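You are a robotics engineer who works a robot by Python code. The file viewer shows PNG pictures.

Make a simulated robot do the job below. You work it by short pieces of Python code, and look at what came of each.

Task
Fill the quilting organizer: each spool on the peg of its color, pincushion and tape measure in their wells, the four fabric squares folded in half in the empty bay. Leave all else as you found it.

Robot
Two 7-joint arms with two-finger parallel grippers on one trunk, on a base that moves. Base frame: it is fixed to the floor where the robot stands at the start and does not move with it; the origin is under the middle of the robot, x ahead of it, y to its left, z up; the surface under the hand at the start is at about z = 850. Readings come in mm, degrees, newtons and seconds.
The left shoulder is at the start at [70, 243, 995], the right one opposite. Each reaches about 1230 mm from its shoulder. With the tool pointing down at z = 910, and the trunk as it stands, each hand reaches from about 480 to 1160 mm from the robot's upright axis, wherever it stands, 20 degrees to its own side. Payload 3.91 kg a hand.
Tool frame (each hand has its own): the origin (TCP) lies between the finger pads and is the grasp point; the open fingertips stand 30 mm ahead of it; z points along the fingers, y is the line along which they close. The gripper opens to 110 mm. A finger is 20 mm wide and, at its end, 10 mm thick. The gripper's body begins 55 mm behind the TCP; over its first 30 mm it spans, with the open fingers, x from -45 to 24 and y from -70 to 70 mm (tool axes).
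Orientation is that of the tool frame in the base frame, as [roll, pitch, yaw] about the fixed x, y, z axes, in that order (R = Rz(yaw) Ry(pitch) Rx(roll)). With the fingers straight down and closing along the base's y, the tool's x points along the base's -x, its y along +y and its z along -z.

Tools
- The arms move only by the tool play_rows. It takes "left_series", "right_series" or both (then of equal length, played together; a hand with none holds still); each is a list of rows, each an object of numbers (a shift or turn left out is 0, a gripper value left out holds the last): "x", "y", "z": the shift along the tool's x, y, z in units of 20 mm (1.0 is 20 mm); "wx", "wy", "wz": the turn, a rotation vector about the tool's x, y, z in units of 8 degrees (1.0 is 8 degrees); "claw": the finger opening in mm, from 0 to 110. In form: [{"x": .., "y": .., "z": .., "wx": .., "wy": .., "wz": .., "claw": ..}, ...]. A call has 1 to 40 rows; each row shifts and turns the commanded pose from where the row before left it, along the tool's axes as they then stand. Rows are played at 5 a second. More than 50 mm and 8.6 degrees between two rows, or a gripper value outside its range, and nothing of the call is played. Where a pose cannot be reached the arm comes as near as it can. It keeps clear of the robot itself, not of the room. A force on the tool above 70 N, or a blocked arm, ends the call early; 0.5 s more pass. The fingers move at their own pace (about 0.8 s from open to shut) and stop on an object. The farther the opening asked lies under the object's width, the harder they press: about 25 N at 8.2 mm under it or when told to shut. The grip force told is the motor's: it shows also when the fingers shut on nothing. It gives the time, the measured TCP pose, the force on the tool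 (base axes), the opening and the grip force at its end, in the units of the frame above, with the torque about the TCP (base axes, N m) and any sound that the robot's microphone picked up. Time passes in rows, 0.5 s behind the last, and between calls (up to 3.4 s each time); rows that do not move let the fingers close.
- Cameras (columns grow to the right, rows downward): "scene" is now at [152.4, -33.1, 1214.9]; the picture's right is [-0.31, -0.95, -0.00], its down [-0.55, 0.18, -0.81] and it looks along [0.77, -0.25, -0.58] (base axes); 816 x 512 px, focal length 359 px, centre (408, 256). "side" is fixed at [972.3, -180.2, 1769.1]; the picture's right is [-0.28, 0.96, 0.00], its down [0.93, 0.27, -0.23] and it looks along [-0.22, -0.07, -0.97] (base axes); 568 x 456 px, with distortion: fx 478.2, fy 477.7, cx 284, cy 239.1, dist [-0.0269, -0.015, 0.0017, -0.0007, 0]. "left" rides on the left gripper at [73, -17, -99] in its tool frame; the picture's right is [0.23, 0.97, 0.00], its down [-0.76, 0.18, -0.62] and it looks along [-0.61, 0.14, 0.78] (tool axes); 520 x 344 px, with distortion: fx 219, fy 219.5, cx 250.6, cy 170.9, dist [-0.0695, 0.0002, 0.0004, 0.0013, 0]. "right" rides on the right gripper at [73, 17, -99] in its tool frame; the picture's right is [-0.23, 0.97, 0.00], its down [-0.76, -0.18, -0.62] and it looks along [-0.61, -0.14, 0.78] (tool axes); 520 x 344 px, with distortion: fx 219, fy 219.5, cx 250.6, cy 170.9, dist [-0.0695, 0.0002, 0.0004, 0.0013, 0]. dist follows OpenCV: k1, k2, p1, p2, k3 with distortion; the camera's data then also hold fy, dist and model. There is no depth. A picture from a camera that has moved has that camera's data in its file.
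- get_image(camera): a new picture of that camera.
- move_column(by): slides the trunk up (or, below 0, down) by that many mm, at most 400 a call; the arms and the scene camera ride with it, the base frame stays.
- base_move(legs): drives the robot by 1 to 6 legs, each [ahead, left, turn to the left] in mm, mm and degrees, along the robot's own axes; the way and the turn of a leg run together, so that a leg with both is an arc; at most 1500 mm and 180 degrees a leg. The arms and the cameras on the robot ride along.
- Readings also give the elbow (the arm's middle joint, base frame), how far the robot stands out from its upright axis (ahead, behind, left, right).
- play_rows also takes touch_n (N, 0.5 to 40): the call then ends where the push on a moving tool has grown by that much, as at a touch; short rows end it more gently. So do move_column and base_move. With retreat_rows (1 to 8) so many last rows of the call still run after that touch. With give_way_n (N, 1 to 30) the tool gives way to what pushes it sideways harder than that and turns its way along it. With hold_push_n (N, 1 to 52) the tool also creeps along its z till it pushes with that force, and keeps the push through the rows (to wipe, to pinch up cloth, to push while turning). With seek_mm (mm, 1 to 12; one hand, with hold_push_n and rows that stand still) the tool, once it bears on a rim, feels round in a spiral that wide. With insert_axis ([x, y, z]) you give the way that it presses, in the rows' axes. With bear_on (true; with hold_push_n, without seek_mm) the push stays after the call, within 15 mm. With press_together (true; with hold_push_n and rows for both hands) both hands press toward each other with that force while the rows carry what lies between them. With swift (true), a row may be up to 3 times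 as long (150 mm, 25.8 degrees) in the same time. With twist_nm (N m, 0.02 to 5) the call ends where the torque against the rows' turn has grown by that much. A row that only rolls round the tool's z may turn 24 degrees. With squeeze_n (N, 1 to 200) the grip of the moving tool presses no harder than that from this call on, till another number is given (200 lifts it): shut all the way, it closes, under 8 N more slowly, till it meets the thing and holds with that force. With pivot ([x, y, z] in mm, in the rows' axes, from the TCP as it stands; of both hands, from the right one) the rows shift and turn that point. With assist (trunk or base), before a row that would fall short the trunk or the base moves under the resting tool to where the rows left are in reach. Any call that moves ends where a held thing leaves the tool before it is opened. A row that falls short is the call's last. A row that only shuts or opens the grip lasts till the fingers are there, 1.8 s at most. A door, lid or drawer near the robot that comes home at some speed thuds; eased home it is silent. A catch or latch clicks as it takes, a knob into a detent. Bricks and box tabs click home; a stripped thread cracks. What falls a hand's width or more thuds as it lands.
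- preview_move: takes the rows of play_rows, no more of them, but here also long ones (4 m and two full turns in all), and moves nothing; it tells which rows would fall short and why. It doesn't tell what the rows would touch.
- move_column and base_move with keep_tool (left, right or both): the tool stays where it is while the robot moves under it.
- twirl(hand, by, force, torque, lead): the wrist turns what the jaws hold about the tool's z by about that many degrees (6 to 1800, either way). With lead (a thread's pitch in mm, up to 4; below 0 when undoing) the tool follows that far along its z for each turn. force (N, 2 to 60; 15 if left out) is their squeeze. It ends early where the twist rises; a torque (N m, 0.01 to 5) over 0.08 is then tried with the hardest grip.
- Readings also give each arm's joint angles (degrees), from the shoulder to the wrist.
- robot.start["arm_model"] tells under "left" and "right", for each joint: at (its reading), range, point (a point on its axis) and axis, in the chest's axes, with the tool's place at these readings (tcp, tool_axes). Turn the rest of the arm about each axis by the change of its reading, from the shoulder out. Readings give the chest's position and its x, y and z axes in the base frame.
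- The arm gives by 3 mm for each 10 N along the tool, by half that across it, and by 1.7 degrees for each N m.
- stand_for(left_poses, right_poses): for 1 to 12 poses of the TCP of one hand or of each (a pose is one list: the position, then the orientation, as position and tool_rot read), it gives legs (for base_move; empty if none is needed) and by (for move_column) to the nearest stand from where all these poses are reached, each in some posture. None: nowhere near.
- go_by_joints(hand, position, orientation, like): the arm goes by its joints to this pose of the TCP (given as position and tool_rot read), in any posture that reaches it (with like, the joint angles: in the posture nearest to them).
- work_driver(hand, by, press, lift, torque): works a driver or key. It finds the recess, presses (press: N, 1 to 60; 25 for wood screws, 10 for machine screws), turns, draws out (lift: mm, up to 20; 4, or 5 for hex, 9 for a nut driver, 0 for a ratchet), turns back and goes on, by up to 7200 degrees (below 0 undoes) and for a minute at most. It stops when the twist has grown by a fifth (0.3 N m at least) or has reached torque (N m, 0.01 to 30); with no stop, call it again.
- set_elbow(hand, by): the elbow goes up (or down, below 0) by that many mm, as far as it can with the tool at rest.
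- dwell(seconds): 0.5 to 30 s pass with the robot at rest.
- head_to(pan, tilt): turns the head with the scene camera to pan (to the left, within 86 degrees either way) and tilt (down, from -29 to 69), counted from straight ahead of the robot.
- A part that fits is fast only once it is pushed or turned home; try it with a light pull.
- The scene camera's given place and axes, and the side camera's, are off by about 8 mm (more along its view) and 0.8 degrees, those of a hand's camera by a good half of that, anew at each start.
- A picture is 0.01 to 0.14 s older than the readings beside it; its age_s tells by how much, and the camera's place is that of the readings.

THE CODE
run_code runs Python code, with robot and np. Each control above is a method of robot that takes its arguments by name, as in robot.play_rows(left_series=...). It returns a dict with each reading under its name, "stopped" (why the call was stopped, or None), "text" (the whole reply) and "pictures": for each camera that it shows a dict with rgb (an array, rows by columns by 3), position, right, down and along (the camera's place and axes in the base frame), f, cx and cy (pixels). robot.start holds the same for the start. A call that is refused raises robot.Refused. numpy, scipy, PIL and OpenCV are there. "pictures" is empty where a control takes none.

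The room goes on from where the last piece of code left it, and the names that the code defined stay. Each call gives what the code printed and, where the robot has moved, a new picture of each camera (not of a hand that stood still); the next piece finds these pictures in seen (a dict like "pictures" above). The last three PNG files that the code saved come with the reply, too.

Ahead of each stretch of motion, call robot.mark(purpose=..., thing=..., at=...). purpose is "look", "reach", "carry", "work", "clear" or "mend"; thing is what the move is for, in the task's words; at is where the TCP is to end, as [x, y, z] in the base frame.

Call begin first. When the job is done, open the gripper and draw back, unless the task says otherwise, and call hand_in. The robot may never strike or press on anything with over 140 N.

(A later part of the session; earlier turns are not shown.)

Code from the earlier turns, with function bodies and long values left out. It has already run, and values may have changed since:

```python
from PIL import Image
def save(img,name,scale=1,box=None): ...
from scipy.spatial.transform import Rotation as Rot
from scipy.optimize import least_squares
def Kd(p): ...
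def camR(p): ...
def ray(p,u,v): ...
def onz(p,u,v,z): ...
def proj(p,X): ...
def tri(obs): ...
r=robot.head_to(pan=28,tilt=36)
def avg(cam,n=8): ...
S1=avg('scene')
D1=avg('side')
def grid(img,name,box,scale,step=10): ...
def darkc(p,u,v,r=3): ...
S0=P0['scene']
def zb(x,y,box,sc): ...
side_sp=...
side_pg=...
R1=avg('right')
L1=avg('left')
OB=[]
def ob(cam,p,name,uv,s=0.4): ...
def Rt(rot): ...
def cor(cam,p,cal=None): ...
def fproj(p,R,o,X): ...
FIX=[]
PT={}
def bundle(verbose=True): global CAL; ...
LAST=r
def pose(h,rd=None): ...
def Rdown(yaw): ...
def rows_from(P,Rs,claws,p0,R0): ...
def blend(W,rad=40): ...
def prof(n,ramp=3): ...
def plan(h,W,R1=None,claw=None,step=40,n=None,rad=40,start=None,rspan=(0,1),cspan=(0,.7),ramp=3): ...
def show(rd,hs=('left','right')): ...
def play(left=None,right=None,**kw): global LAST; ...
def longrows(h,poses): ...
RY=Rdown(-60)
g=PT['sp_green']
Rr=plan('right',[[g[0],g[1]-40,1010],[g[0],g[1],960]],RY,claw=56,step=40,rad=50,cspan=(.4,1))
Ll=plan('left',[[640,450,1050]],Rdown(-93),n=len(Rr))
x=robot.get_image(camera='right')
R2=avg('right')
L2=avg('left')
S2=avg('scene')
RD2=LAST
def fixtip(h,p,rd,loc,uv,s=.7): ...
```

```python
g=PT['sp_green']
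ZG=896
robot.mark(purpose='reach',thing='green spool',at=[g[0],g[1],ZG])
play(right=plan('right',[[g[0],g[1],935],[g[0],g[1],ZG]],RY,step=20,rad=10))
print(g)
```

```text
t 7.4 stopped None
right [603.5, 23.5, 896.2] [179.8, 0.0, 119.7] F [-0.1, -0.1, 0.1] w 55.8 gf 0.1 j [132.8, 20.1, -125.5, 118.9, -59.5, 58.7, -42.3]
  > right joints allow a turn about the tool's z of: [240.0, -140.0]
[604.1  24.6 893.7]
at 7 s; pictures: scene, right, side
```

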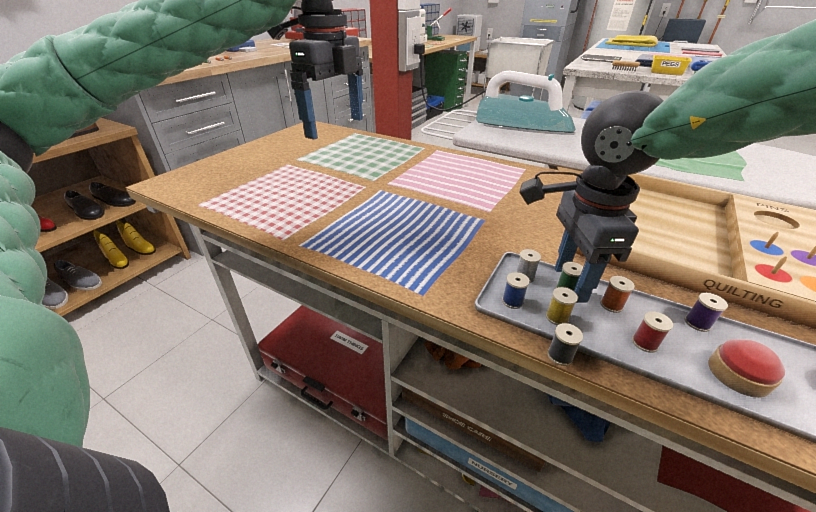

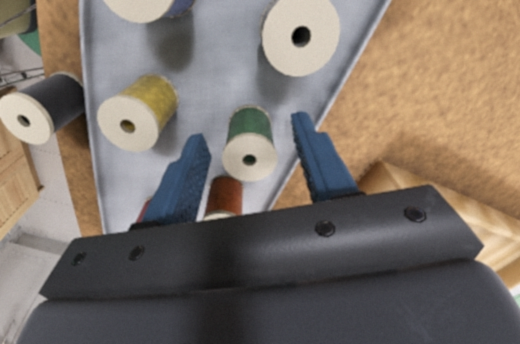

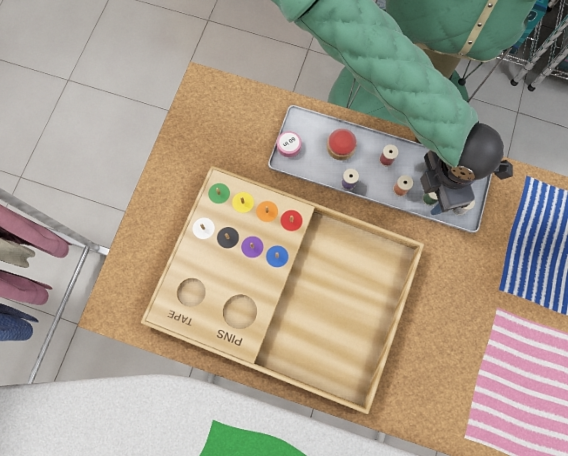

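```python
from scipy.ndimage import map_coordinates, gaussian_filter1d
def circfit(cam,p,X,r0,dr,it=3,n=48,chan=None,sign=0,corr=True,angs=None):
    q=cor(cam,p) if corr else p;R=camR(q);o=np.array(q['position']);X=np.array(X,float).copy()
    img=p['rgb'].astype(float)
    for _ in range(it):
        th=np.linspace(0,2*np.pi,n,endpoint=False) if angs is None else np.radians(angs); rs=np.linspace(max(r0-dr,.1),r0+dr,61)
        P=X+np.stack([np.outer(np.cos(th),rs),np.outer(np.sin(th),rs),np.zeros((len(th),len(rs)))],-1)
        uv=fproj(q,R,o,P)
        V=np.stack([map_coordinates(img[...,c],[uv[...,1],uv[...,0]],order=3,mode='nearest') for c in range(3)],-1)
        G=gaussian_filter1d(V,3,axis=1,order=1,mode='nearest')
        G=np.linalg.norm(G,axis=2) if sign==0 else sign*G.sum(2)
        j=G.argmax(1); w=G.max(1)
        ok=(j>0)&(j<60)&(uv[np.arange(len(th)),j,0]>0)&(uv[np.arange(len(th)),j,1]>0)
        E=P[np.arange(len(th)),j][ok,:2]
        s=least_squares(lambda a:np.linalg.norm(E-a[:2],axis=1)-a[2],[X[0],X[1],r0],loss='cauchy',f_scale=.3)
        X[:2]=s.x[:2]; r0=s.x[2]; dr=max(dr*.7,min(dr,1.8))
    return X,r0,fproj(q,R,o,X),np.median(np.abs(s.fun))
R3=avg('right');RD3=LAST
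OB[:]=[o for o in OB if o[1] is not R2]
for p,ks in ((R2,['green','white','yellow','orange','black']),(R3,['green','white','yellow','black'])):
  for k in ks:
    a=circfit('right',p,PT['sp_'+k],3.6,2.8,sign=1); b=circfit('right',p,a[0],15.5,2,sign=-1)
    print(k,PT['sp_'+k],a[0],round(a[1],2),round(a[3],2),b[0],round(b[1],2),round(b[3],2))
    ob('right',p,'sp_'+k,a[2],.4)
bundle()
```

```text
green [604.1  24.6 893.7] [604.1  24.3 893.7] 3.25 0.06 [604.   24.6 893.7] 15.2 0.18
white [606.8  86.5 893.9] [607.   86.2 893.9] 3.43 0.06 [606.9  86.2 893.9] 14.99 0.07
yellow [540.2  27.4 893.8] [540.3  27.2 893.8] 3.39 0.04 [540.4  27.4 893.8] 15.07 0.06
orange [601.3 -37.5 893.7] [601.3 -37.6 893.7] 2.95 0.04 [601.2 -37.2 893.7] 15.19 0.31
black [479.7  13.1 889.6] [479.4  12.7 889.6] 3.35 0.01 [480.2  13.2 889.6] 15.5 0.29
green [604.1  24.6 893.7] [603.9  24.5 893.7] 3.52 0.06 [604.1  24.6 893.7] 15.14 0.19
white [606.8  86.5 893.9] [606.8  86.3 893.9] 3.65 0.05 [606.7  86.3 893.9] 14.95 0.06
yellow [540.2  27.4 893.8] [540.2  27.3 893.8] 3.64 0.05 [540.3  27.5 893.8] 15.06 0.12
black [479.7  13.1 889.6] [479.6  12.8 889.6] 3.55 0.06 [479.5  13.  889.6] 15.08 0.07
scene [-2.19  0.1  -1.1  -0.5   0.44  0.09] [0.74 1.   0.35 0.09 0.06 0.03]
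side [-0.76  2.96  0.3  -0.18  0.39  0.32] [3.41 3.63 1.56 0.22 0.2  0.08]
left [-1.5   1.   -2.75 -0.03 -0.38  0.66] [0.46 0.48 0.59 0.15 0.1  0.11]
right [ 2.7   1.34  6.88  0.25 -0.32 -0.01] [0.39 0.38 0.6  0.1  0.09 0.07]
deck_nl [ 697.3 -194.2  886.2] [0.8 0.6 0.9]
deck_nr [ 676.5 -405.5  886.8] [0.9 0.8 1.7]
f_blue_fl [762.3 442.6 846.5] [1.2 0.9 1.8]
f_blue_fr [747.7 195.3 847.8] [0.8 0.8 1.1]
f_blue_nl [510.9 458.7 848.5] [0.8 0.8 1.2]
f_blue_nr [497.5 210.2 848.8] [1.2 0.8 1.4]
f_green_fl [1055.8  710.1  849.4] [3.3 3.4 2.1]
f_green_fr [1043.5  467.2  848.1] [1.4 1.  1.4]
f_green_nr [794.5 481.4 848. ] [1.3 0.8 1.8]
f_pink_fl [1046.2  432.1  846.7] [2.9 1.  2.2]
f_pink_fr [1031.6  181.9  847.7] [1.4 0.9 1.3]
f_pink_nl [796.  445.5 847.7] [0.8 0.8 1.1]
f_pink_nr [782.9 196.7 848.5] [0.7 0.7 1. ]
f_red_fr [760.1 479.4 848. ] [1.2 0.8 1.8]
f_red_nr [509.6 494.2 849.4] [0.8 0.8 1.2]
pg_black [ 800.3 -336.6  887.4] [0.8 0.6 1. ]
pg_blue [ 809.6 -236.8  887.8] [0.7 0.6 0.8]
pg_green [ 720.5 -379.4  887.5] [0.7 0.6 1. ]
pg_orange [ 729.9 -280.1  887.4] [0.8 0.6 1.1]
pg_purple [ 804.8 -287.1  887.4] [0.8 0.7 1.1]
pg_red [ 734.8 -230.1  887.7] [0.7 0.5 0.8]
pg_white [ 795.3 -386.5  887.2] [0.8 0.6 1. ]
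pg_yellow [ 725.1 -330.   887.4] [0.8 0.7 1.1]
sp_black [479.5  13.  889.8] [0.4 0.3 0.6]
sp_blue [542.9  89.2 893.9] [0.5 0.3 0.7]
sp_green [604.   24.5 893.7] [0.3 0.3 0.6]
sp_orange [601.3 -37.6 893.7] [0.4 0.3 0.6]
sp_purple [ 618.1 -142.6  893.2] [0.5 0.4 0.7]
sp_red [546.5 -79.2 893.5] [0.5 0.3 0.7]
sp_white [606.9  86.4 893.9] [0.3 0.3 0.7]
sp_yellow [540.2  27.3 893.8] [0.3 0.3 0.6]
tape [ 573.3 -280.4  872.9] [0.7 0.7 1.1]
rms 0.4683596338155906
at 7 s; pictures: none, as the robot has not moved
```

```python
def height_on(cam,p,uv,xy):
    q=cor(cam,p);d=ray(q,*uv);o=np.array(q['position']);t=np.dot(np.array(xy[:2])-o[:2],d[:2])/np.dot(d[:2],d[:2]);return (o+t*d)
print('peg tip',height_on('scene',S0,zb(967,245,(170,130),4),PT['pg_red']),height_on('scene',S1,zb(1286,417,(460,150),4),PT['pg_red']))
robot.mark(purpose='reach',thing='green spool',at=[604,24.5,ZG])
play(right=[dict(claw=0)],squeeze_n=15)
def inhand(p,rd,z,guess=(0,0)):
    T,R=pose('right',rd); X=T+R@np.array([guess[0],guess[1],z])
    a=circfit('right',p,X,3.6,3,sign=1); a=circfit('right',p,a[0],3.6,1.5,sign=1)
    return R.T@(a[0]-T),a
H=avg('right',4); print(inhand(H,LAST,LAST['right_position'][2]-893.7))
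```

```text
peg tip [ 734.9 -229.6  918.2] [ 735.  -229.6  916.6]
t 8.9 stopped None
right [604.3, 23.4, 896.2] [179.9, 0.1, 119.7] F [0.0, 0.1, -0.1] w 28.6 gf 15.5 j [132.7, 20.1, -125.4, 118.8, -59.4, 58.9, -42.3]
  > right joints allow a turn about the tool's z of: [240.0, -140.0]
(array([ 0.3, -0.4,  2.5]), (array([603.9,  23.4, 893.7]), np.float64(3.5358641715401236), array([246.9, 160.9]), np.float64(0.049133881601164164)))
at 9 s; pictures: scene, right, side
```

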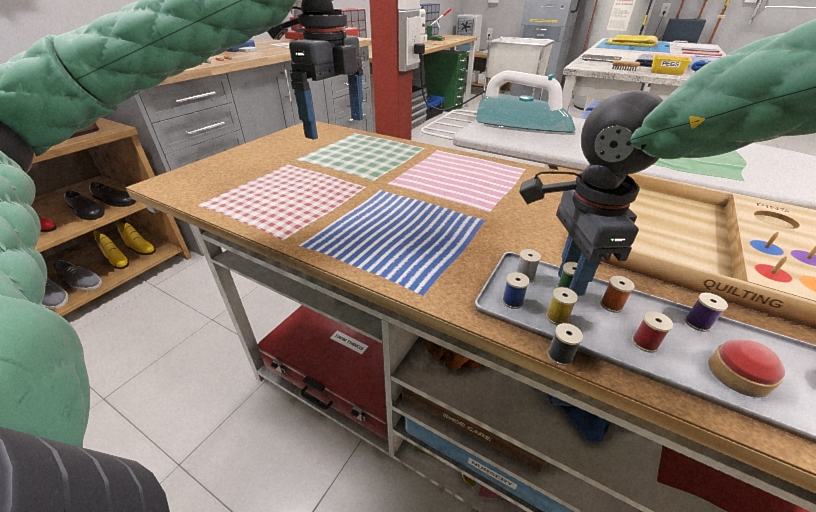

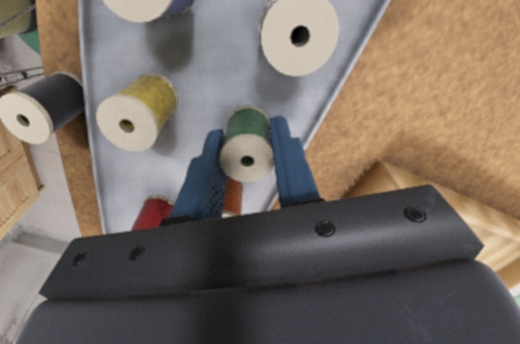

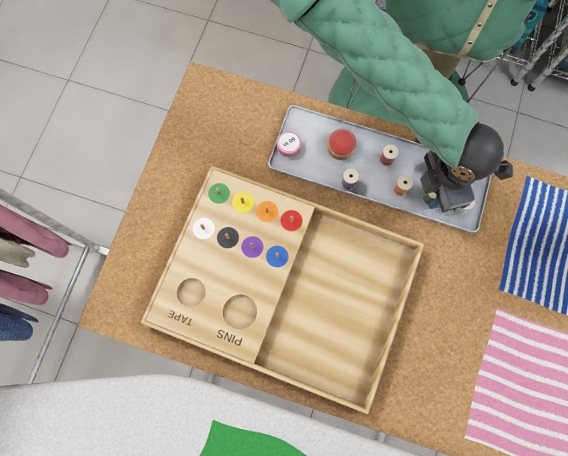

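```python
def apply_rows(p,R,rows):
    for w in rows:
        p=p+R@np.array([w.get(k,0) for k in 'xyz'])*20
        R=R@Rot.from_rotvec(np.radians(8*np.array([w.get(k,0) for k in('wx','wy','wz')]))).as_matrix()
    return p,R
pm,Rm=pose('right',RD2)
pc,Rc=apply_rows(np.array([603.9,26.3,960]),RY,rows_from([np.array([604.1,24.6,896])],[RY],[None],pm,Rm))
CMD={'right':(pc,Rc),'left':(np.array([640,450,1050.]),Rdown(-93))}
print(pc)
_plan=plan
def plan(h,W,R1=None,**kw):
    kw.setdefault('start',CMD[h]); return _plan(h,W,R1,**kw)
def play(left=None,right=None,quiet=False,**kw):
    global LAST
    a={}
    if left is not None: a['left_series']=left
    if right is not None: a['right_series']=right
    LAST=robot.play_rows(**a,**kw)
    hs=[]
    for h,x in(('left',left),('right',right)):
        if x is None: continue
        hs.append(h)
        c=apply_rows(*CMD[h],x)
        if LAST['stopped'] or 'hold_push_n' in kw or np.linalg.norm(c[0]-pose(h)[0])>6: c=pose(h)
        CMD[h]=c
    if not quiet or LAST['stopped']:
        show(LAST,hs); print('  err',[pose(h)[0]-CMD[h][0] for h in hs])
    return LAST
b=PT['pg_green']
robot.mark(purpose='carry',thing='green spool',at=[b[0],b[1],932])
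play(right=plan('right',[[604.3,23.4,1000],[b[0],b[1],1000],[b[0],b[1],980]],RY,rad=[50,18]))
```

```text
[605.3  23.4 895.4]
t 12.5 stopped None
right [719.0, -380.2, 981.7] [180.0, 0.2, 119.7] F [0.0, 0.1, -0.1] w 28.6 gf 14.8 j [130.9, 58.8, -122.3, 107.0, -70.3, 87.8, -77.6]
  > right joints allow a turn about the tool's z of: [250.0, -90.0]
  err [array([-1.5, -0.8,  1.7])]
at 13 s; pictures: scene, right, side
```

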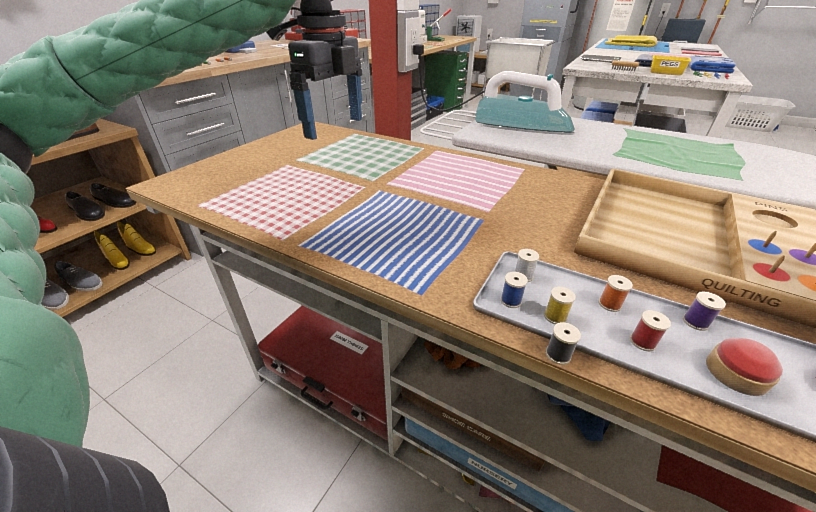

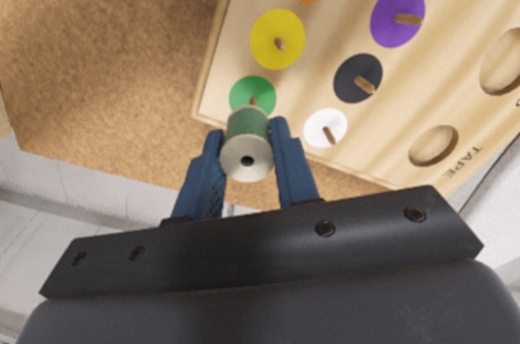

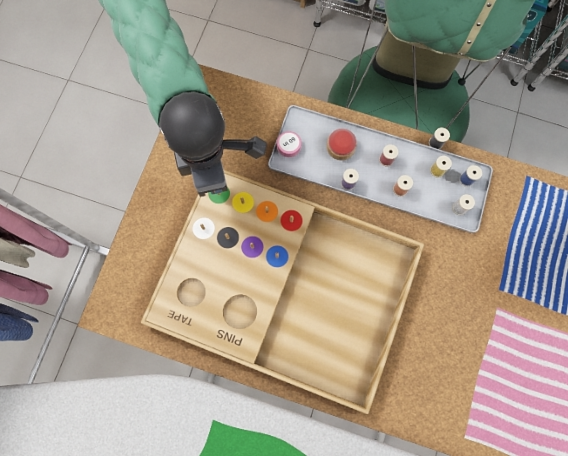

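```python
R4=avg('right');RD4=LAST
print(R4['position'],seen['right']['position'])
for k in ['green','yellow','white','black','purple']:
    a=circfit('right',R4,PT['pg_'+k],20,4,angs=None if k!='green' else np.arange(20,220,5))
    print(k,PT['pg_'+k],a[0],round(a[1],2),round(a[3],2))
print(inhand(R4,LAST,2.5)[0])
grid(R4['rgb'],'a.png',(190,0,520,200),4.5,20)
```

```text
[ 697.2 -308.4 1080.3] [ 697.2 -308.4 1080.3]
green [ 720.5 -379.4  887.5] [ 721.5 -379.4  887.5] 20.85 0.06
yellow [ 725.1 -330.   887.4] [ 726.4 -329.5  887.4] 20.94 0.08
white [ 795.3 -386.5  887.2] [ 796.5 -386.6  887.2] 21.17 0.07
black [ 800.3 -336.6  887.4] [ 801.1 -336.5  887.4] 20.63 0.07
purple [ 804.8 -287.1  887.4] [ 805.8 -286.7  887.4] 20.78 0.08
[ 0.2 -0.4  2.5]
at 13 s; pictures: a.png
```

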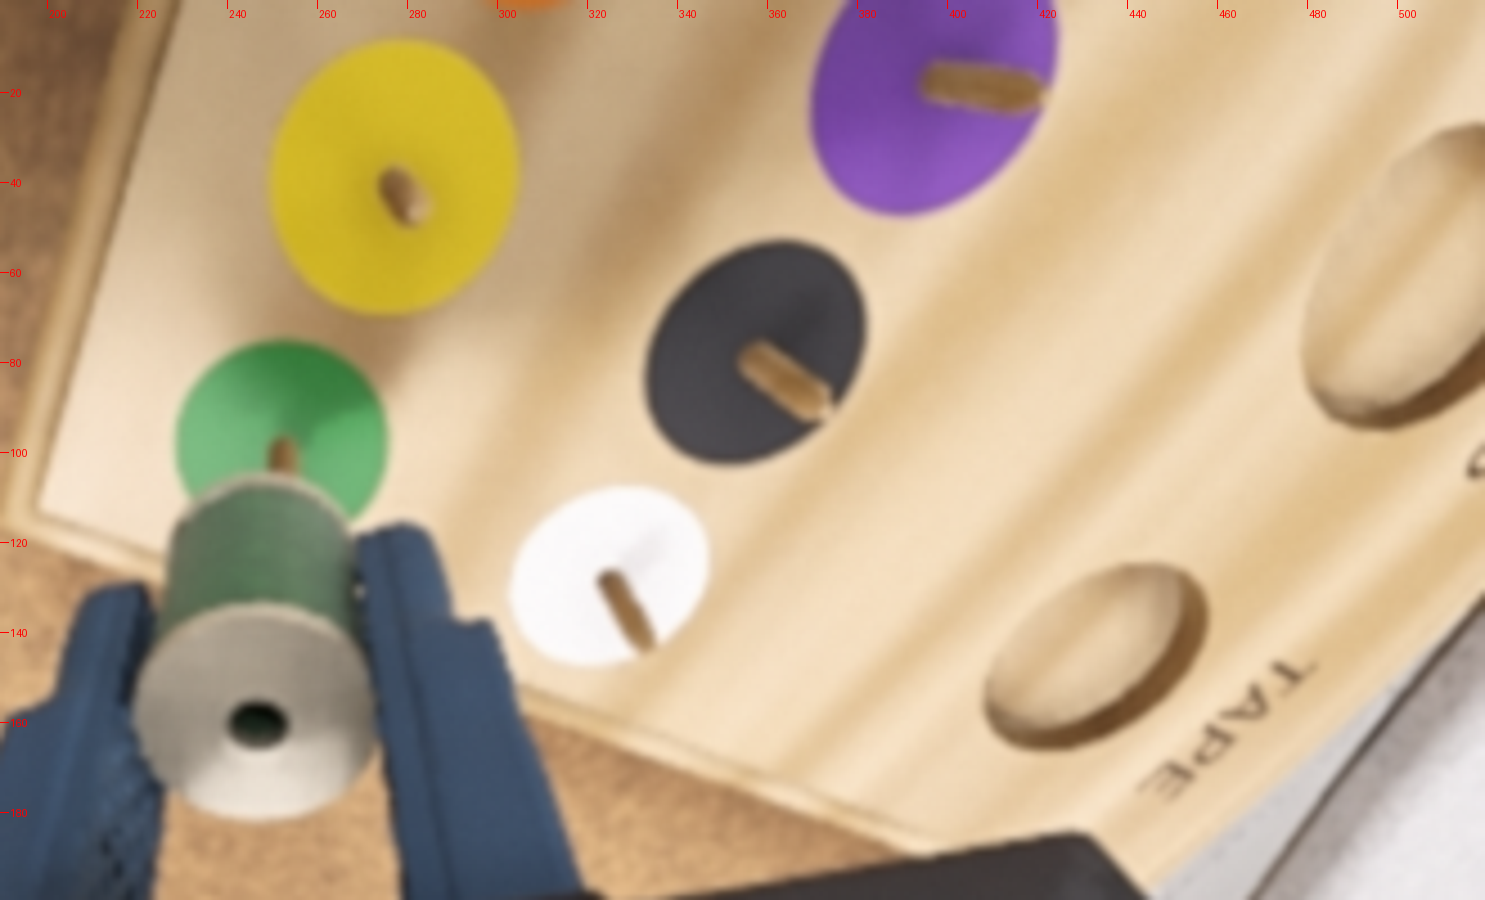

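```python
PEG={k:PT['pg_'+k]+np.array([1.0,.2,.3]) for k in side_pg}
tgt=np.array([721.9,-379.4])+np.array([.7,.3])
robot.mark(purpose='carry',thing='green spool',at=[tgt[0],tgt[1],932])
play(right=plan('right',[[*tgt,974],[*tgt,929.5]],RY,step=5,rad=3,ramp=1),touch_n=5)
```

```text
t 15.1 stopped None
right [721.4, -379.5, 932.0] [179.9, 0.1, 119.6] F [0.3, 0.0, 0.5] w 28.6 gf 14.7 j [128.1, 59.2, -123.9, 108.3, -72.9, 83.9, -77.0]
  > right joints allow a turn about the tool's z of: [250.0, -90.0]
  err [array([-1.2, -0.4,  2.5])]
at 15 s; pictures: scene, right, side
```

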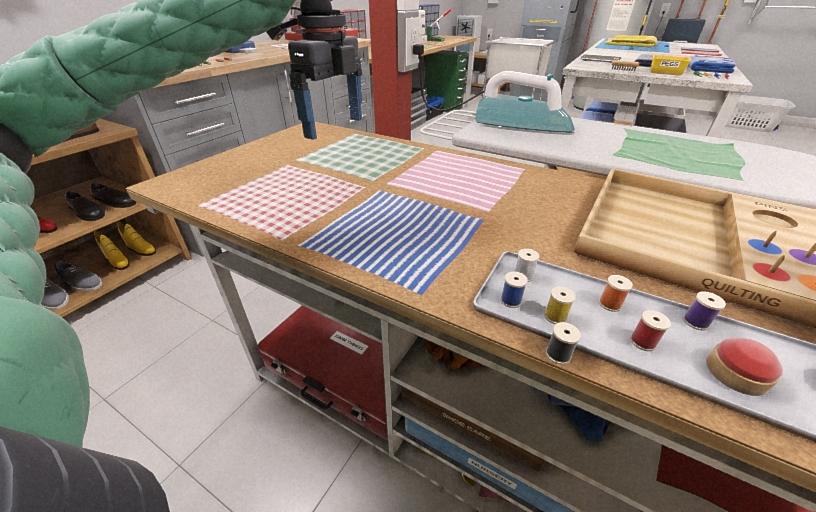

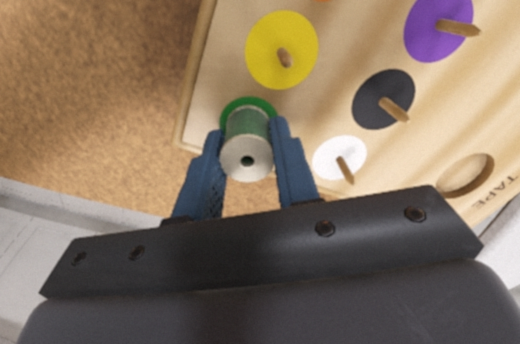

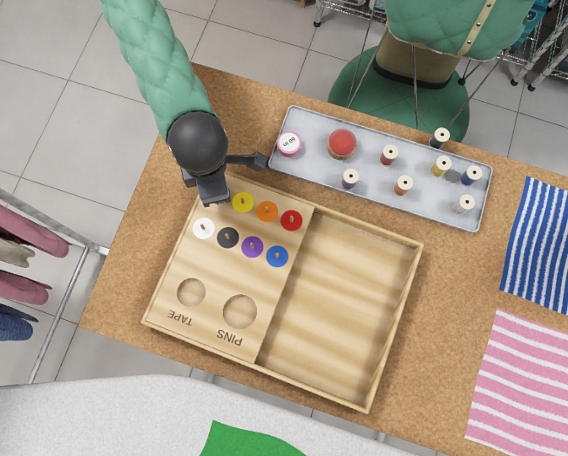

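```python
R5=avg('right',5);RD5=LAST
print(inhand(R5,LAST,2.5)[0])
for k in ['yellow','white','black','purple']:
    a=circfit('right',R5,PEG[k],20.8,3); print(k,PEG[k],a[0],round(a[1],2),round(a[3],2))
def release_to(k_from,X,zg,thing,open_to=54,zc=985,R1=None,then_open=None):
    p=CMD['right'][0]
    robot.mark(purpose='clear',thing=k_from,at=[p[0],p[1],zc])
    play(right=[dict(claw=open_to)],quiet=True)
    robot.mark(purpose='reach',thing=thing,at=[X[0],X[1],zg])
    rows=plan('right',[[p[0],p[1],zc+10],[X[0],X[1],zc],[X[0],X[1],zg]],RY if R1 is None else R1,rad=[28,45],claw=then_open,cspan=(.3,1),rspan=(.2,.8))
    play(right=rows)
w=PT['sp_white']
release_to('green spool',w,ZG-1,'white spool')
```

```text
[ 0.3 -0.2  2.5]
yellow [ 726.1 -329.8  887.7] [ 726.6 -329.3  887.7] 20.96 0.06
white [ 796.3 -386.3  887.5] [ 796.7 -386.3  887.5] 21.2 0.11
black [ 801.3 -336.4  887.7] [ 801.3 -336.3  887.7] 20.76 0.07
purple [ 805.8 -286.9  887.7] [ 805.9 -286.5  887.7] 20.89 0.06
t 19.9 stopped None
right [606.0, 86.9, 895.7] [-179.9, 0.1, 119.9] F [0.1, 0.0, 0.0] w 53.7 gf 0.1 j [123.7, 17.8, -114.7, 114.4, -64.7, 66.6, -35.6]
  > right joints allow a turn about the tool's z of: [240.0, -140.0]
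  err [array([-0.9,  0.5,  0.7])]
at 20 s; pictures: scene, right, side
```

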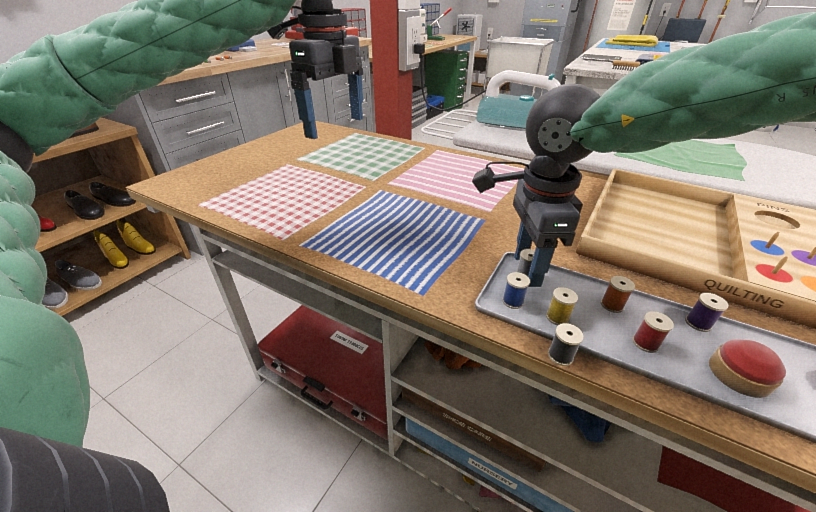

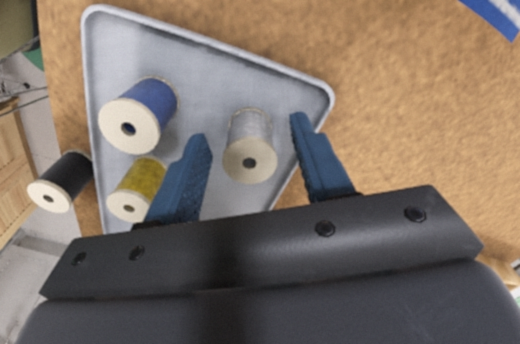

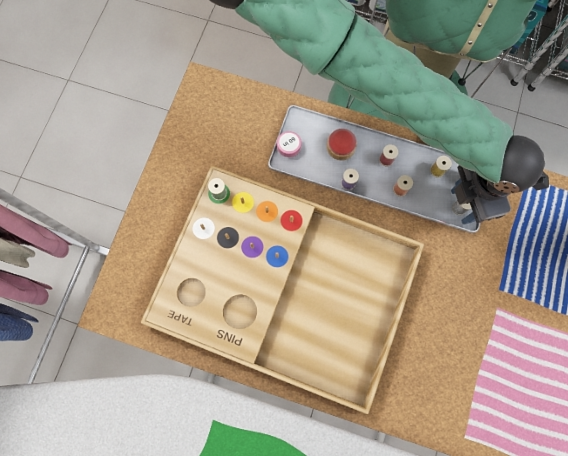

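```python
PEG['white']=np.array([796.6,-386.4,887.8]);PEG['yellow']=np.array([726.5,-329.4,887.8]);PEG['black']=np.array([801.2,-336.4,887.8]);PEG['purple']=np.array([805.9,-286.6,887.8])
def put_spool(k,top):
    p=CMD['right'][0].copy()
    robot.mark(purpose='reach',thing=k+' spool',at=list(p))
    play(right=[dict(claw=0)],squeeze_n=15,quiet=True)
    assert 27<LAST['right_width']<31,LAST['right_width']
    dz=LAST['right_position'][2]-top
    ih=inhand(avg('right',3),LAST,dz)[0]; print('in hand',ih)
    assert np.abs(ih[:2]).max()<4
    off=(RY@np.array([ih[0],ih[1],0]))[:2]
    t=PEG[k][:2]-off; zs=887.8+41.7+dz
    robot.mark(purpose='carry',thing=k+' spool',at=[t[0],t[1],zs])
    tc=t+np.array([1.0,.4])
    play(right=plan('right',[[p[0],p[1],1004],[*tc,1004],[*tc,zs+40]],RY,rad=[50,24]),quiet=True)
    assert not LAST['stopped']
    H=avg('right',3); ih2=inhand(H,LAST,dz)[0]
    T,R=pose('right'); off=(R@np.array([ih2[0],ih2[1],dz+41.7]))[:2]
    e=PEG[k][:2]-(T[:2]+off); print('in hand',ih2,'to peg',e,'at',T)
    assert np.abs(e).max()<5
    t2=CMD['right'][0][:2]+e*.8
    play(right=plan('right',[[*t2,zs+34],[*t2,zs-2]],RY,step=5,rad=3,ramp=1),touch_n=5)
    H=avg('right',3); print('in hand',inhand(H,LAST,dz)[0],'seat gap',LAST['right_position'][2]-zs)
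    return H,LAST['right_position'][2]-zs
H,gap=put_spool('white',893.8)
```

```text
in hand [-1.1 -0.5  2.1]
in hand [-1.1 -0.5  2.1] to peg [0.9 0.2] at [ 795.6 -385.2  973.8]
t 28.0 stopped None
right [796.1, -385.5, 931.4] [-179.9, 0.2, 119.9] F [0.2, -0.1, -0.1] w 28.6 gf 14.9 j [123.7, 53.5, -122.4, 97.4, -71.8, 83.4, -82.5]
  > right joints allow a turn about the tool's z of: [260.0, -90.0]
  err [array([-2. , -0.9,  1.8])]
in hand [-1.3 -0.5  2.1] seat gap -0.20000000000004547
at 28 s; pictures: scene, right, side
```

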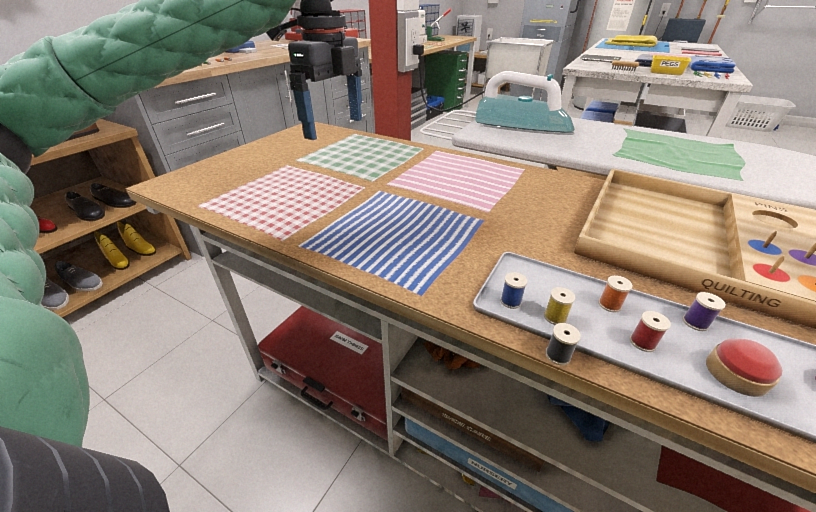

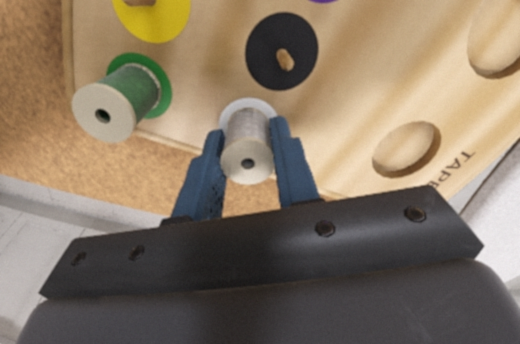

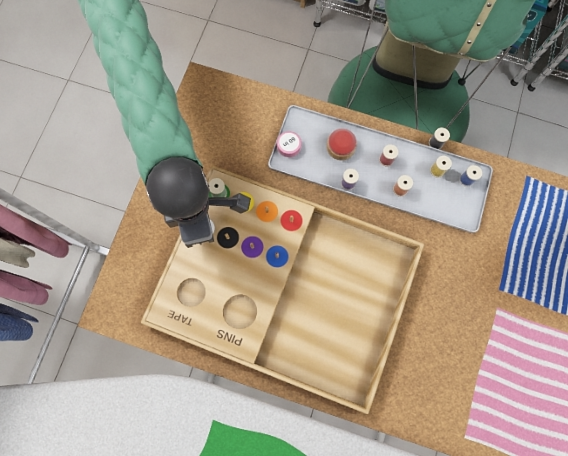

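```python
R6=H;RD6=LAST
a=circfit('right',R6,[721.5,-379.4,929.5],3.6,3,sign=1);print('green top',a)
release_to('white spool',PT['sp_yellow'],ZG-1,'yellow spool')
H,gap=put_spool('yellow',893.8);R7=H
```

```text
green top (array([ 720.7, -379.4,  929.5]), np.float64(3.664923967902708), array([102.2, 115.9]), np.float64(0.04988232625807498))
t 32.8 stopped None
right [538.8, 27.4, 895.6] [-179.8, 0.2, 119.9] F [0.1, -0.3, 0.1] w 53.7 gf 0.2 j [126.7, 24.3, -115.4, 125.9, -66.4, 65.4, -31.0]
  > right joints allow a turn about the tool's z of: [240.0, -140.0]
  err [array([-1.4,  0.1,  0.6])]
in hand [-0.8 -0.4  2.1]
in hand [-0.8 -0.4  2.1] to peg [ 0.7 -0.9] at [ 725.7 -327.4  973.5]
t 40.5 stopped None
right [726.4, -327.9, 931.8] [-179.9, 0.3, 119.9] F [0.0, -0.2, 0.4] w 28.6 gf 14.8 j [126.6, 54.9, -122.4, 108.9, -71.9, 82.4, -72.9]
  > right joints allow a turn about the tool's z of: [250.0, -100.0]
  err [array([-1.6,  0.9,  2.2])]
in hand [-0.8 -0.4  2.1] seat gap 0.1999999999999318
at 41 s; pictures: scene, right, side
```

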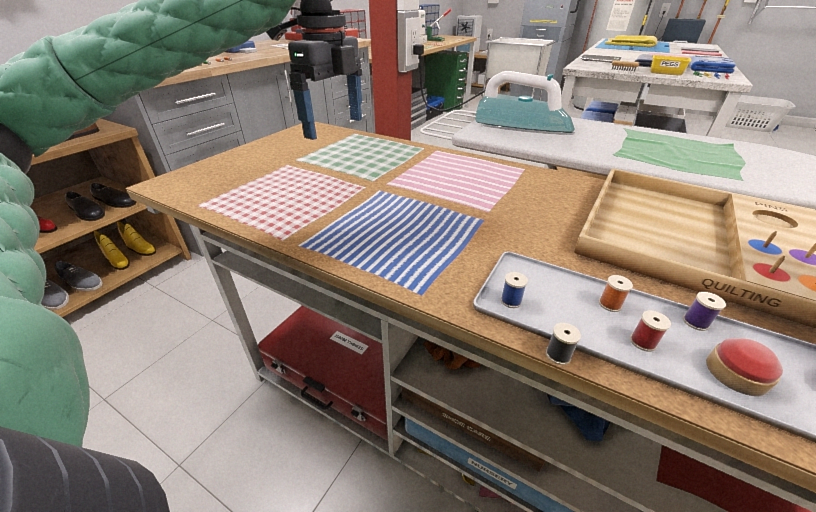

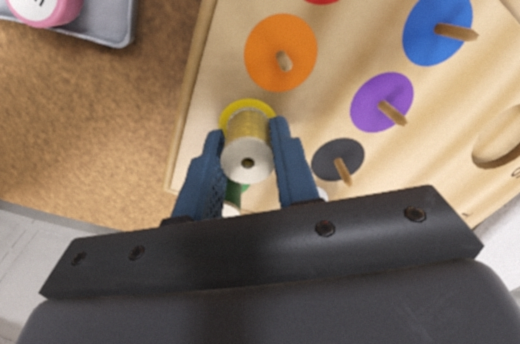

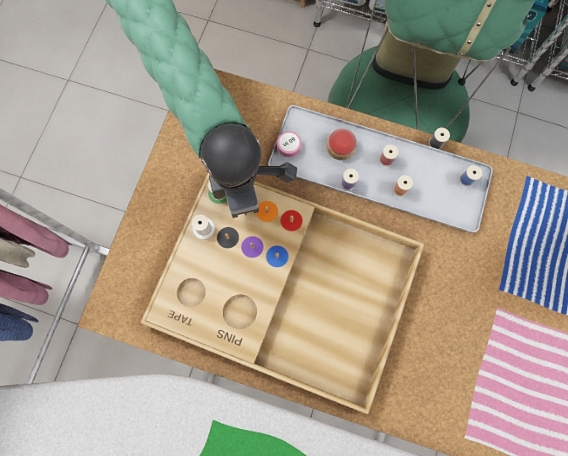

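```python
for k in ['orange','blue','purple','black']:
    a=circfit('right',R7,PEG[k],20.8,3); print(k,PEG[k],a[0],round(a[1],2),round(a[3],2))
    if k in('orange','blue'): PEG[k]=a[0]
cmp=np.array([1.1,-.2,0])
release_to('yellow spool',PT['sp_black']+cmp,895.5,'black spool')
H,gap=put_spool('black',889.8);R8=H
```

```text
orange [ 730.9 -279.9  887.7] [ 731.1 -279.6  887.7] 20.99 0.06
blue [ 810.6 -236.6  888.1] [ 810.2 -236.8  888.1] 20.81 0.06
purple [ 805.9 -286.6  887.8] [ 805.6 -286.6  887.8] 20.83 0.06
black [ 801.2 -336.4  887.8] [ 800.9 -336.4  887.8] 20.63 0.12
t 45.1 stopped None
right [479.7, 13.9, 895.9] [-179.8, 0.4, 119.9] F [0.0, 0.0, 0.2] w 53.7 gf 0.0 j [128.8, 25.3, -114.5, 133.0, -66.8, 63.8, -25.3]
  > right joints allow a turn about the tool's z of: [240.0, -150.0]
  err [array([-0.9,  1.1,  0.4])]
in hand [-0.9 -0.4  6.2]
in hand [-0.7 -0.5  6.2] to peg [ 0.2 -0.9] at [ 801.1 -334.5  977.8]
t 53.1 stopped None
right [800.9, -334.8, 936.0] [-179.9, 0.1, 119.9] F [0.0, -0.2, 0.6] w 29.2 gf 14.5 j [122.8, 49.9, -120.9, 97.8, -70.6, 82.6, -78.8]
  > right joints allow a turn about the tool's z of: [260.0, -90.0]
  err [array([-1.4,  0.9,  2.3])]
in hand [-0.8 -0.4  6.2] seat gap 0.2999999999999545
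at 53 s; pictures: scene, right, side
```

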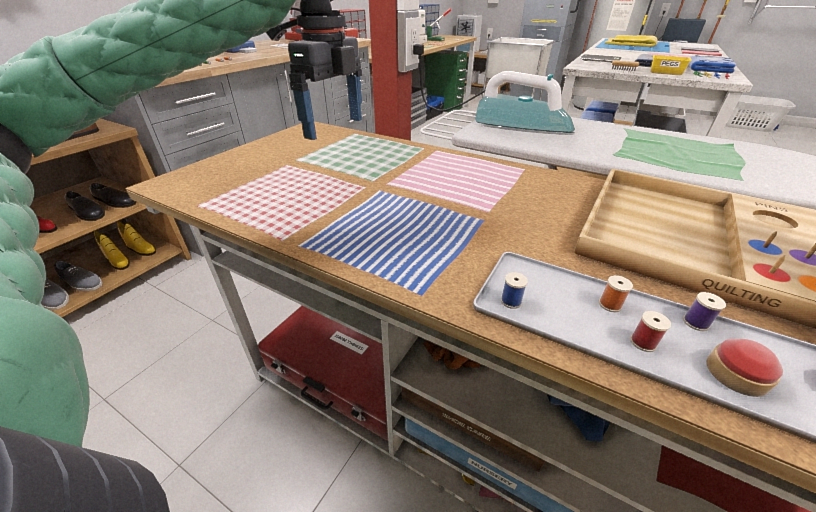

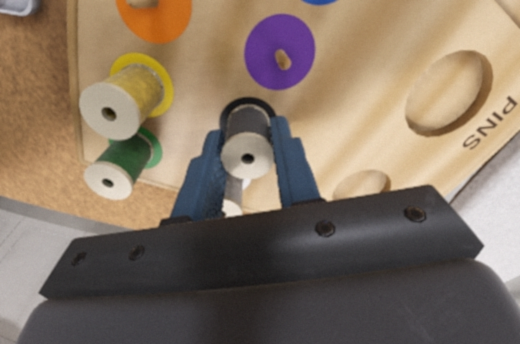

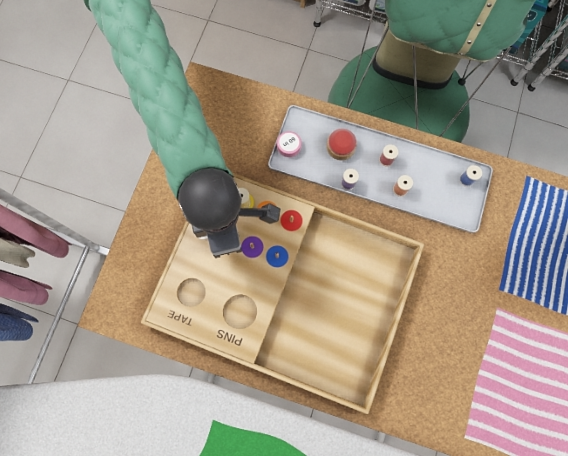

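```python
release_to('black spool',PT['sp_orange']+cmp,895,'orange spool')
H,gap=put_spool('orange',893.7);R9=H
assert gap<2 and not LAST['stopped']
a=circfit('right',R9,PEG['red'],20.8,3); print('red',PEG['red'],a[0],a[1],a[3]); PEG['red']=a[0]
release_to('orange spool',PT['sp_purple']+cmp,895,'purple spool')
H,gap=put_spool('purple',893.6);R10=H
```

```text
t 57.3 stopped None
right [601.7, -36.8, 895.7] [-179.9, 0.2, 120.0] F [0.3, -0.4, 0.1] w 54.3 gf 0.0 j [124.1, 31.8, -116.4, 122.2, -68.7, 70.0, -40.1]
  > right joints allow a turn about the tool's z of: [230.0, -130.0]
  err [array([-0.7,  1. ,  0.7])]
in hand [-0.4 -0.4  1.9]
in hand [-0.4 -0.4  1.9] to peg [ 0.3 -0.4] at [ 730.9 -278.4  973.1]
t 64.2 stopped None
right [731.1, -278.3, 931.6] [-179.8, 0.3, 120.0] F [0.1, -0.3, 0.2] w 28.8 gf 14.9 j [124.9, 50.7, -120.5, 108.8, -70.9, 81.3, -69.1]
  > right joints allow a turn about the tool's z of: [250.0, -100.0]
  err [array([-1.3,  0.7,  2.2])]
in hand [-0.6 -0.4  1.9] seat gap 0.20000000000004547
red [ 735.8 -229.9  888. ] [ 735.5 -229.8  888. ] 20.900578931917394 0.06690251943901515
t 67.6 stopped None
right [617.9, -142.0, 895.5] [-180.0, 0.3, 120.0] F [0.1, -0.5, 0.2] w 53.9 gf 0.0 j [125.0, 43.2, -119.3, 123.9, -71.5, 73.6, -48.4]
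  > right joints allow a turn about the tool's z of: [230.0, -120.0]
  err [array([-1.3,  0.8,  0.5])]
in hand [ 0.7 -0.5  2.4]
in hand [ 0.6 -0.2  2.4] to peg [-0.4 -0.9] at [ 806.7 -285.8  973.3]
t 74.3 stopped None
right [806.3, -287.4, 931.9] [-180.0, 0.4, 120.0] F [0.0, -0.6, 1.0] w 27.4 gf 15.1 j [121.2, 46.4, -119.2, 97.9, -70.5, 81.7, -75.2]
  > right joints allow a turn about the tool's z of: [250.0, -100.0]
  err [array([-1. , -0.1,  2. ])]
in hand [ 0.5 -0.5  2.4] seat gap 0.0
at 74 s; pictures: scene, right, side
```

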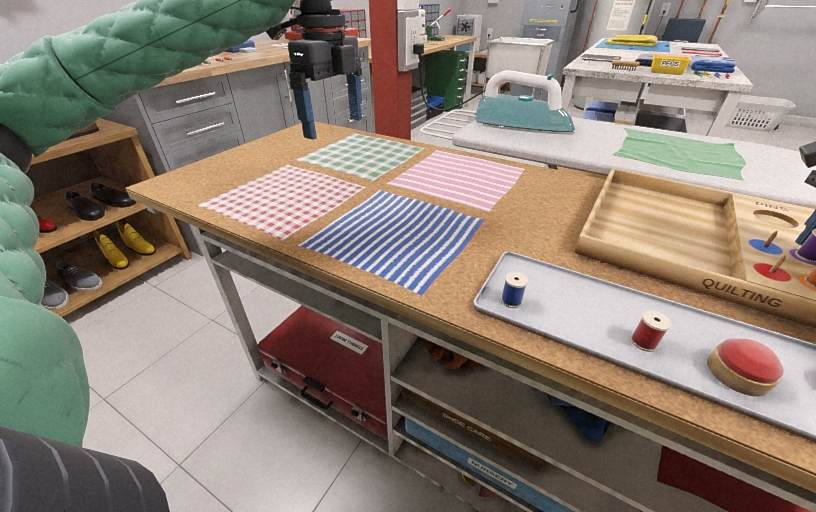

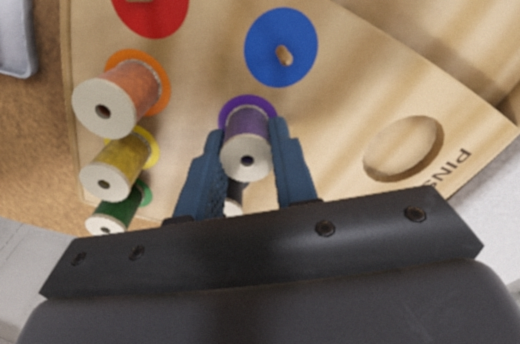

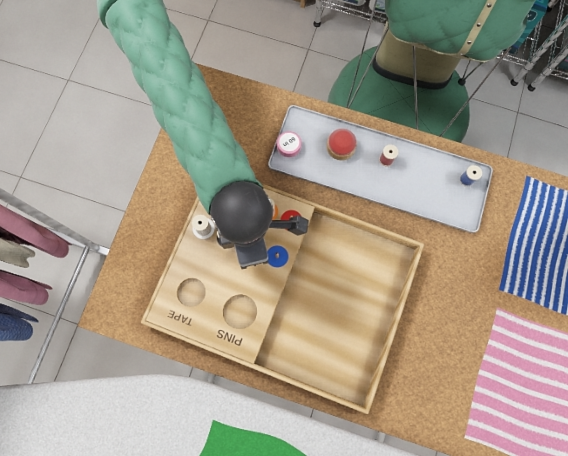

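```python
release_to('purple spool',PT['sp_red']+cmp,895,'red spool')
H,gap=put_spool('red',893.6);R11=H
assert gap<2 and not LAST['stopped']
release_to('red spool',PT['sp_blue']+cmp,895,'blue spool')
H,gap=put_spool('blue',893.8);R12=H
```

```text
t 78.5 stopped None
right [546.7, -79.1, 895.6] [179.9, 0.2, 120.0] F [0.1, -0.3, 0.4] w 54.4 gf 0.0 j [126.5, 37.6, -117.2, 130.6, -70.3, 70.0, -37.3]
  > right joints allow a turn about the tool's z of: [230.0, -140.0]
  err [array([-0.9,  0.3,  0.6])]
in hand [-0.6 -0.4  2. ]
in hand [-0.5 -0.5  2. ] to peg [ 0.4 -1.2] at [ 735.2 -227.7  972.8]
t 85.3 stopped None
right [735.6, -229.5, 931.6] [-180.0, 0.3, 120.0] F [0.5, -0.2, 1.6] w 27.8 gf 15.1 j [123.6, 46.4, -119.0, 108.4, -70.1, 80.0, -65.5]
  > right joints allow a turn about the tool's z of: [250.0, -110.0]
  err [array([-1.3,  0.1,  2.1])]
in hand [-0.6 -0.4  2. ] seat gap 0.10000000000002274
t 89.6 stopped None
right [542.9, 89.3, 894.7] [-179.9, 0.4, 120.0] F [0.1, -0.5, 0.2] w 53.9 gf 0.0 j [125.0, 17.7, -112.9, 121.2, -65.5, 65.4, -28.7]
  > right joints allow a turn about the tool's z of: [250.0, -150.0]
  err [array([-1.1,  0.3, -0.3])]
in hand [ 0.1 -0.5  1.1]
in hand [ 0.1 -0.2  1.1] to peg [ 0.2 -0.4] at [ 810.2 -236.1  972.5]
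t 97.4 stopped None
right [810.9, -236.5, 930.9] [-179.9, 0.3, 120.0] F [0.2, -0.3, 1.0] w 28.8 gf 14.8 j [119.9, 42.4, -117.7, 97.4, -69.7, 81.0, -71.8]
  > right joints allow a turn about the tool's z of: [250.0, -100.0]
  err [array([-1. ,  0. ,  2.3])]
in hand [ 0.3 -0.4  1.1] seat gap 0.2999999999999545
at 97 s; pictures: scene, right, side
```

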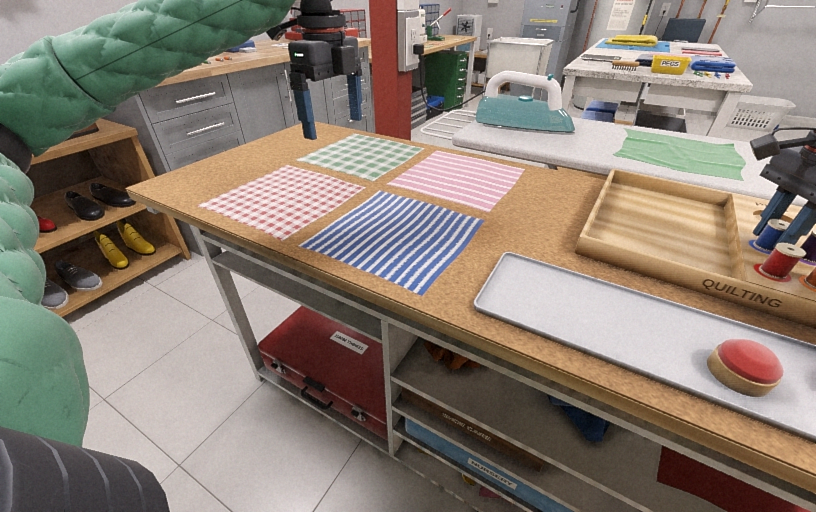

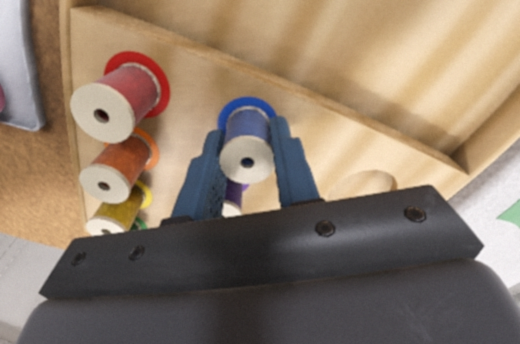

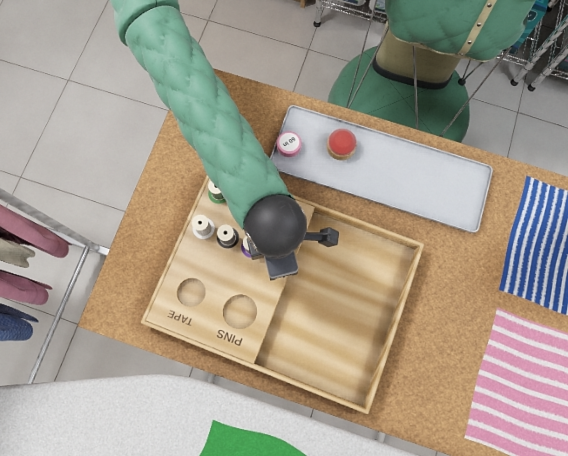

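```python
D3=avg('side');S3=avg('scene')
cs=cor('side',D3)
wp=onz(cs,*zb(549,807,(130,150),5),887.5);wt=onz(cs,*zb(306,711,(130,150),5),887.5)
for n,w,r0,ps in(('pins',wp,31,[R8,R10,R7]),('tape',wt,26.5,[R4,R5,R6])):
    a=circfit('side',D3,w,r0,4);print(n,'side',a[0],a[1],a[3])
    for p in ps:
        b=circfit('right',p,a[0]+[1,0,0],a[1],3);print('   ',b[0],b[1],b[3])
from PIL import ImageDraw
def overlay(cam,p,circles,name,box,sc):
    q=cor(cam,p);im=Image.fromarray(p['rgb']).crop(box);im=im.resize((int(im.width*sc),int(im.height*sc)),Image.BICUBIC);d=ImageDraw.Draw(im)
    for X,r0 in circles:
        th=np.linspace(0,2*np.pi,60);P=np.array(X,float)+np.stack([r0*np.cos(th),r0*np.sin(th),0*th],1)
        uv=(proj(q,P)+.5-np.array(box[:2]))*sc
        d.line([tuple(x) for x in uv],fill=(0,255,0))
    if name: im.save(name)
    return im
pc_=tri([(cor('side',D1),*zb(493,312,(260,90),6)),(cor('scene',S0),*zb(994,570,(170,130),4))]);print(pc_)
print('base front',onz(cor('scene',S0),*zb(995,679,(170,130),4),852),onz(cor('side',D1),*zb(485,420,(260,90),6),852))
print('tape base',onz(cor('scene',S0),*zb(1208,570,(170,130),4),852),onz(cor('side',D1),*zb(172,402,(260,90),6),852))
X=pc_[0]
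C=[([X[0],X[1],852],29),([X[0],X[1],872],29),([573.3,-280.4,852],24),([573.3,-280.4,873],24)]
ims=[overlay('scene',S0,C,None,(385,235,505,310),6),overlay('side',D3,C,None,(265,115,385,175),6),overlay('right',R1,C,None,(350,0,500,70),4.8),overlay('scene',S3,C,None,(696,325,816,400),6)]
W=Image.new('RGB',(1440,900))
for i,im in enumerate(ims): W.paste(im,((i%2)*720,(i//2)*450))
W.save('a.png')
grid(R8['rgb'],'b.png',(330,20,520,210),5,20)
```

```text
pins side [ 927.3 -273.5  887.5] 31.32198626110198 0.20407755015401818
    [ 927.  -273.6  887.5] 31.118747244116168 0.1382720411212972
    [ 926.8 -273.5  887.5] 31.10552972592717 0.12038535656023086
    [ 926.7 -273.9  887.5] 30.889523716162024 0.2148806260801024
tape side [ 918.1 -370.2  887.5] 26.619738100194386 0.18491677099106596
    [ 917.7 -370.3  887.5] 26.066110578740002 0.12080986524092197
    [ 917.9 -370.1  887.5] 26.05144750369418 0.2013616163162535
    [ 918.  -370.2  887.5] 26.20125373752894 0.11976480049567861
(array([ 546.5, -176.9,  879.6]), array([0.3, 0.3]))
base front [ 518.1 -168.1  852. ] [ 573.  -169.3  852. ]
tape base [ 552.1 -271.8  852. ] [ 596.3 -274.1  852. ]
at 97 s; pictures: a.png, b.png
```

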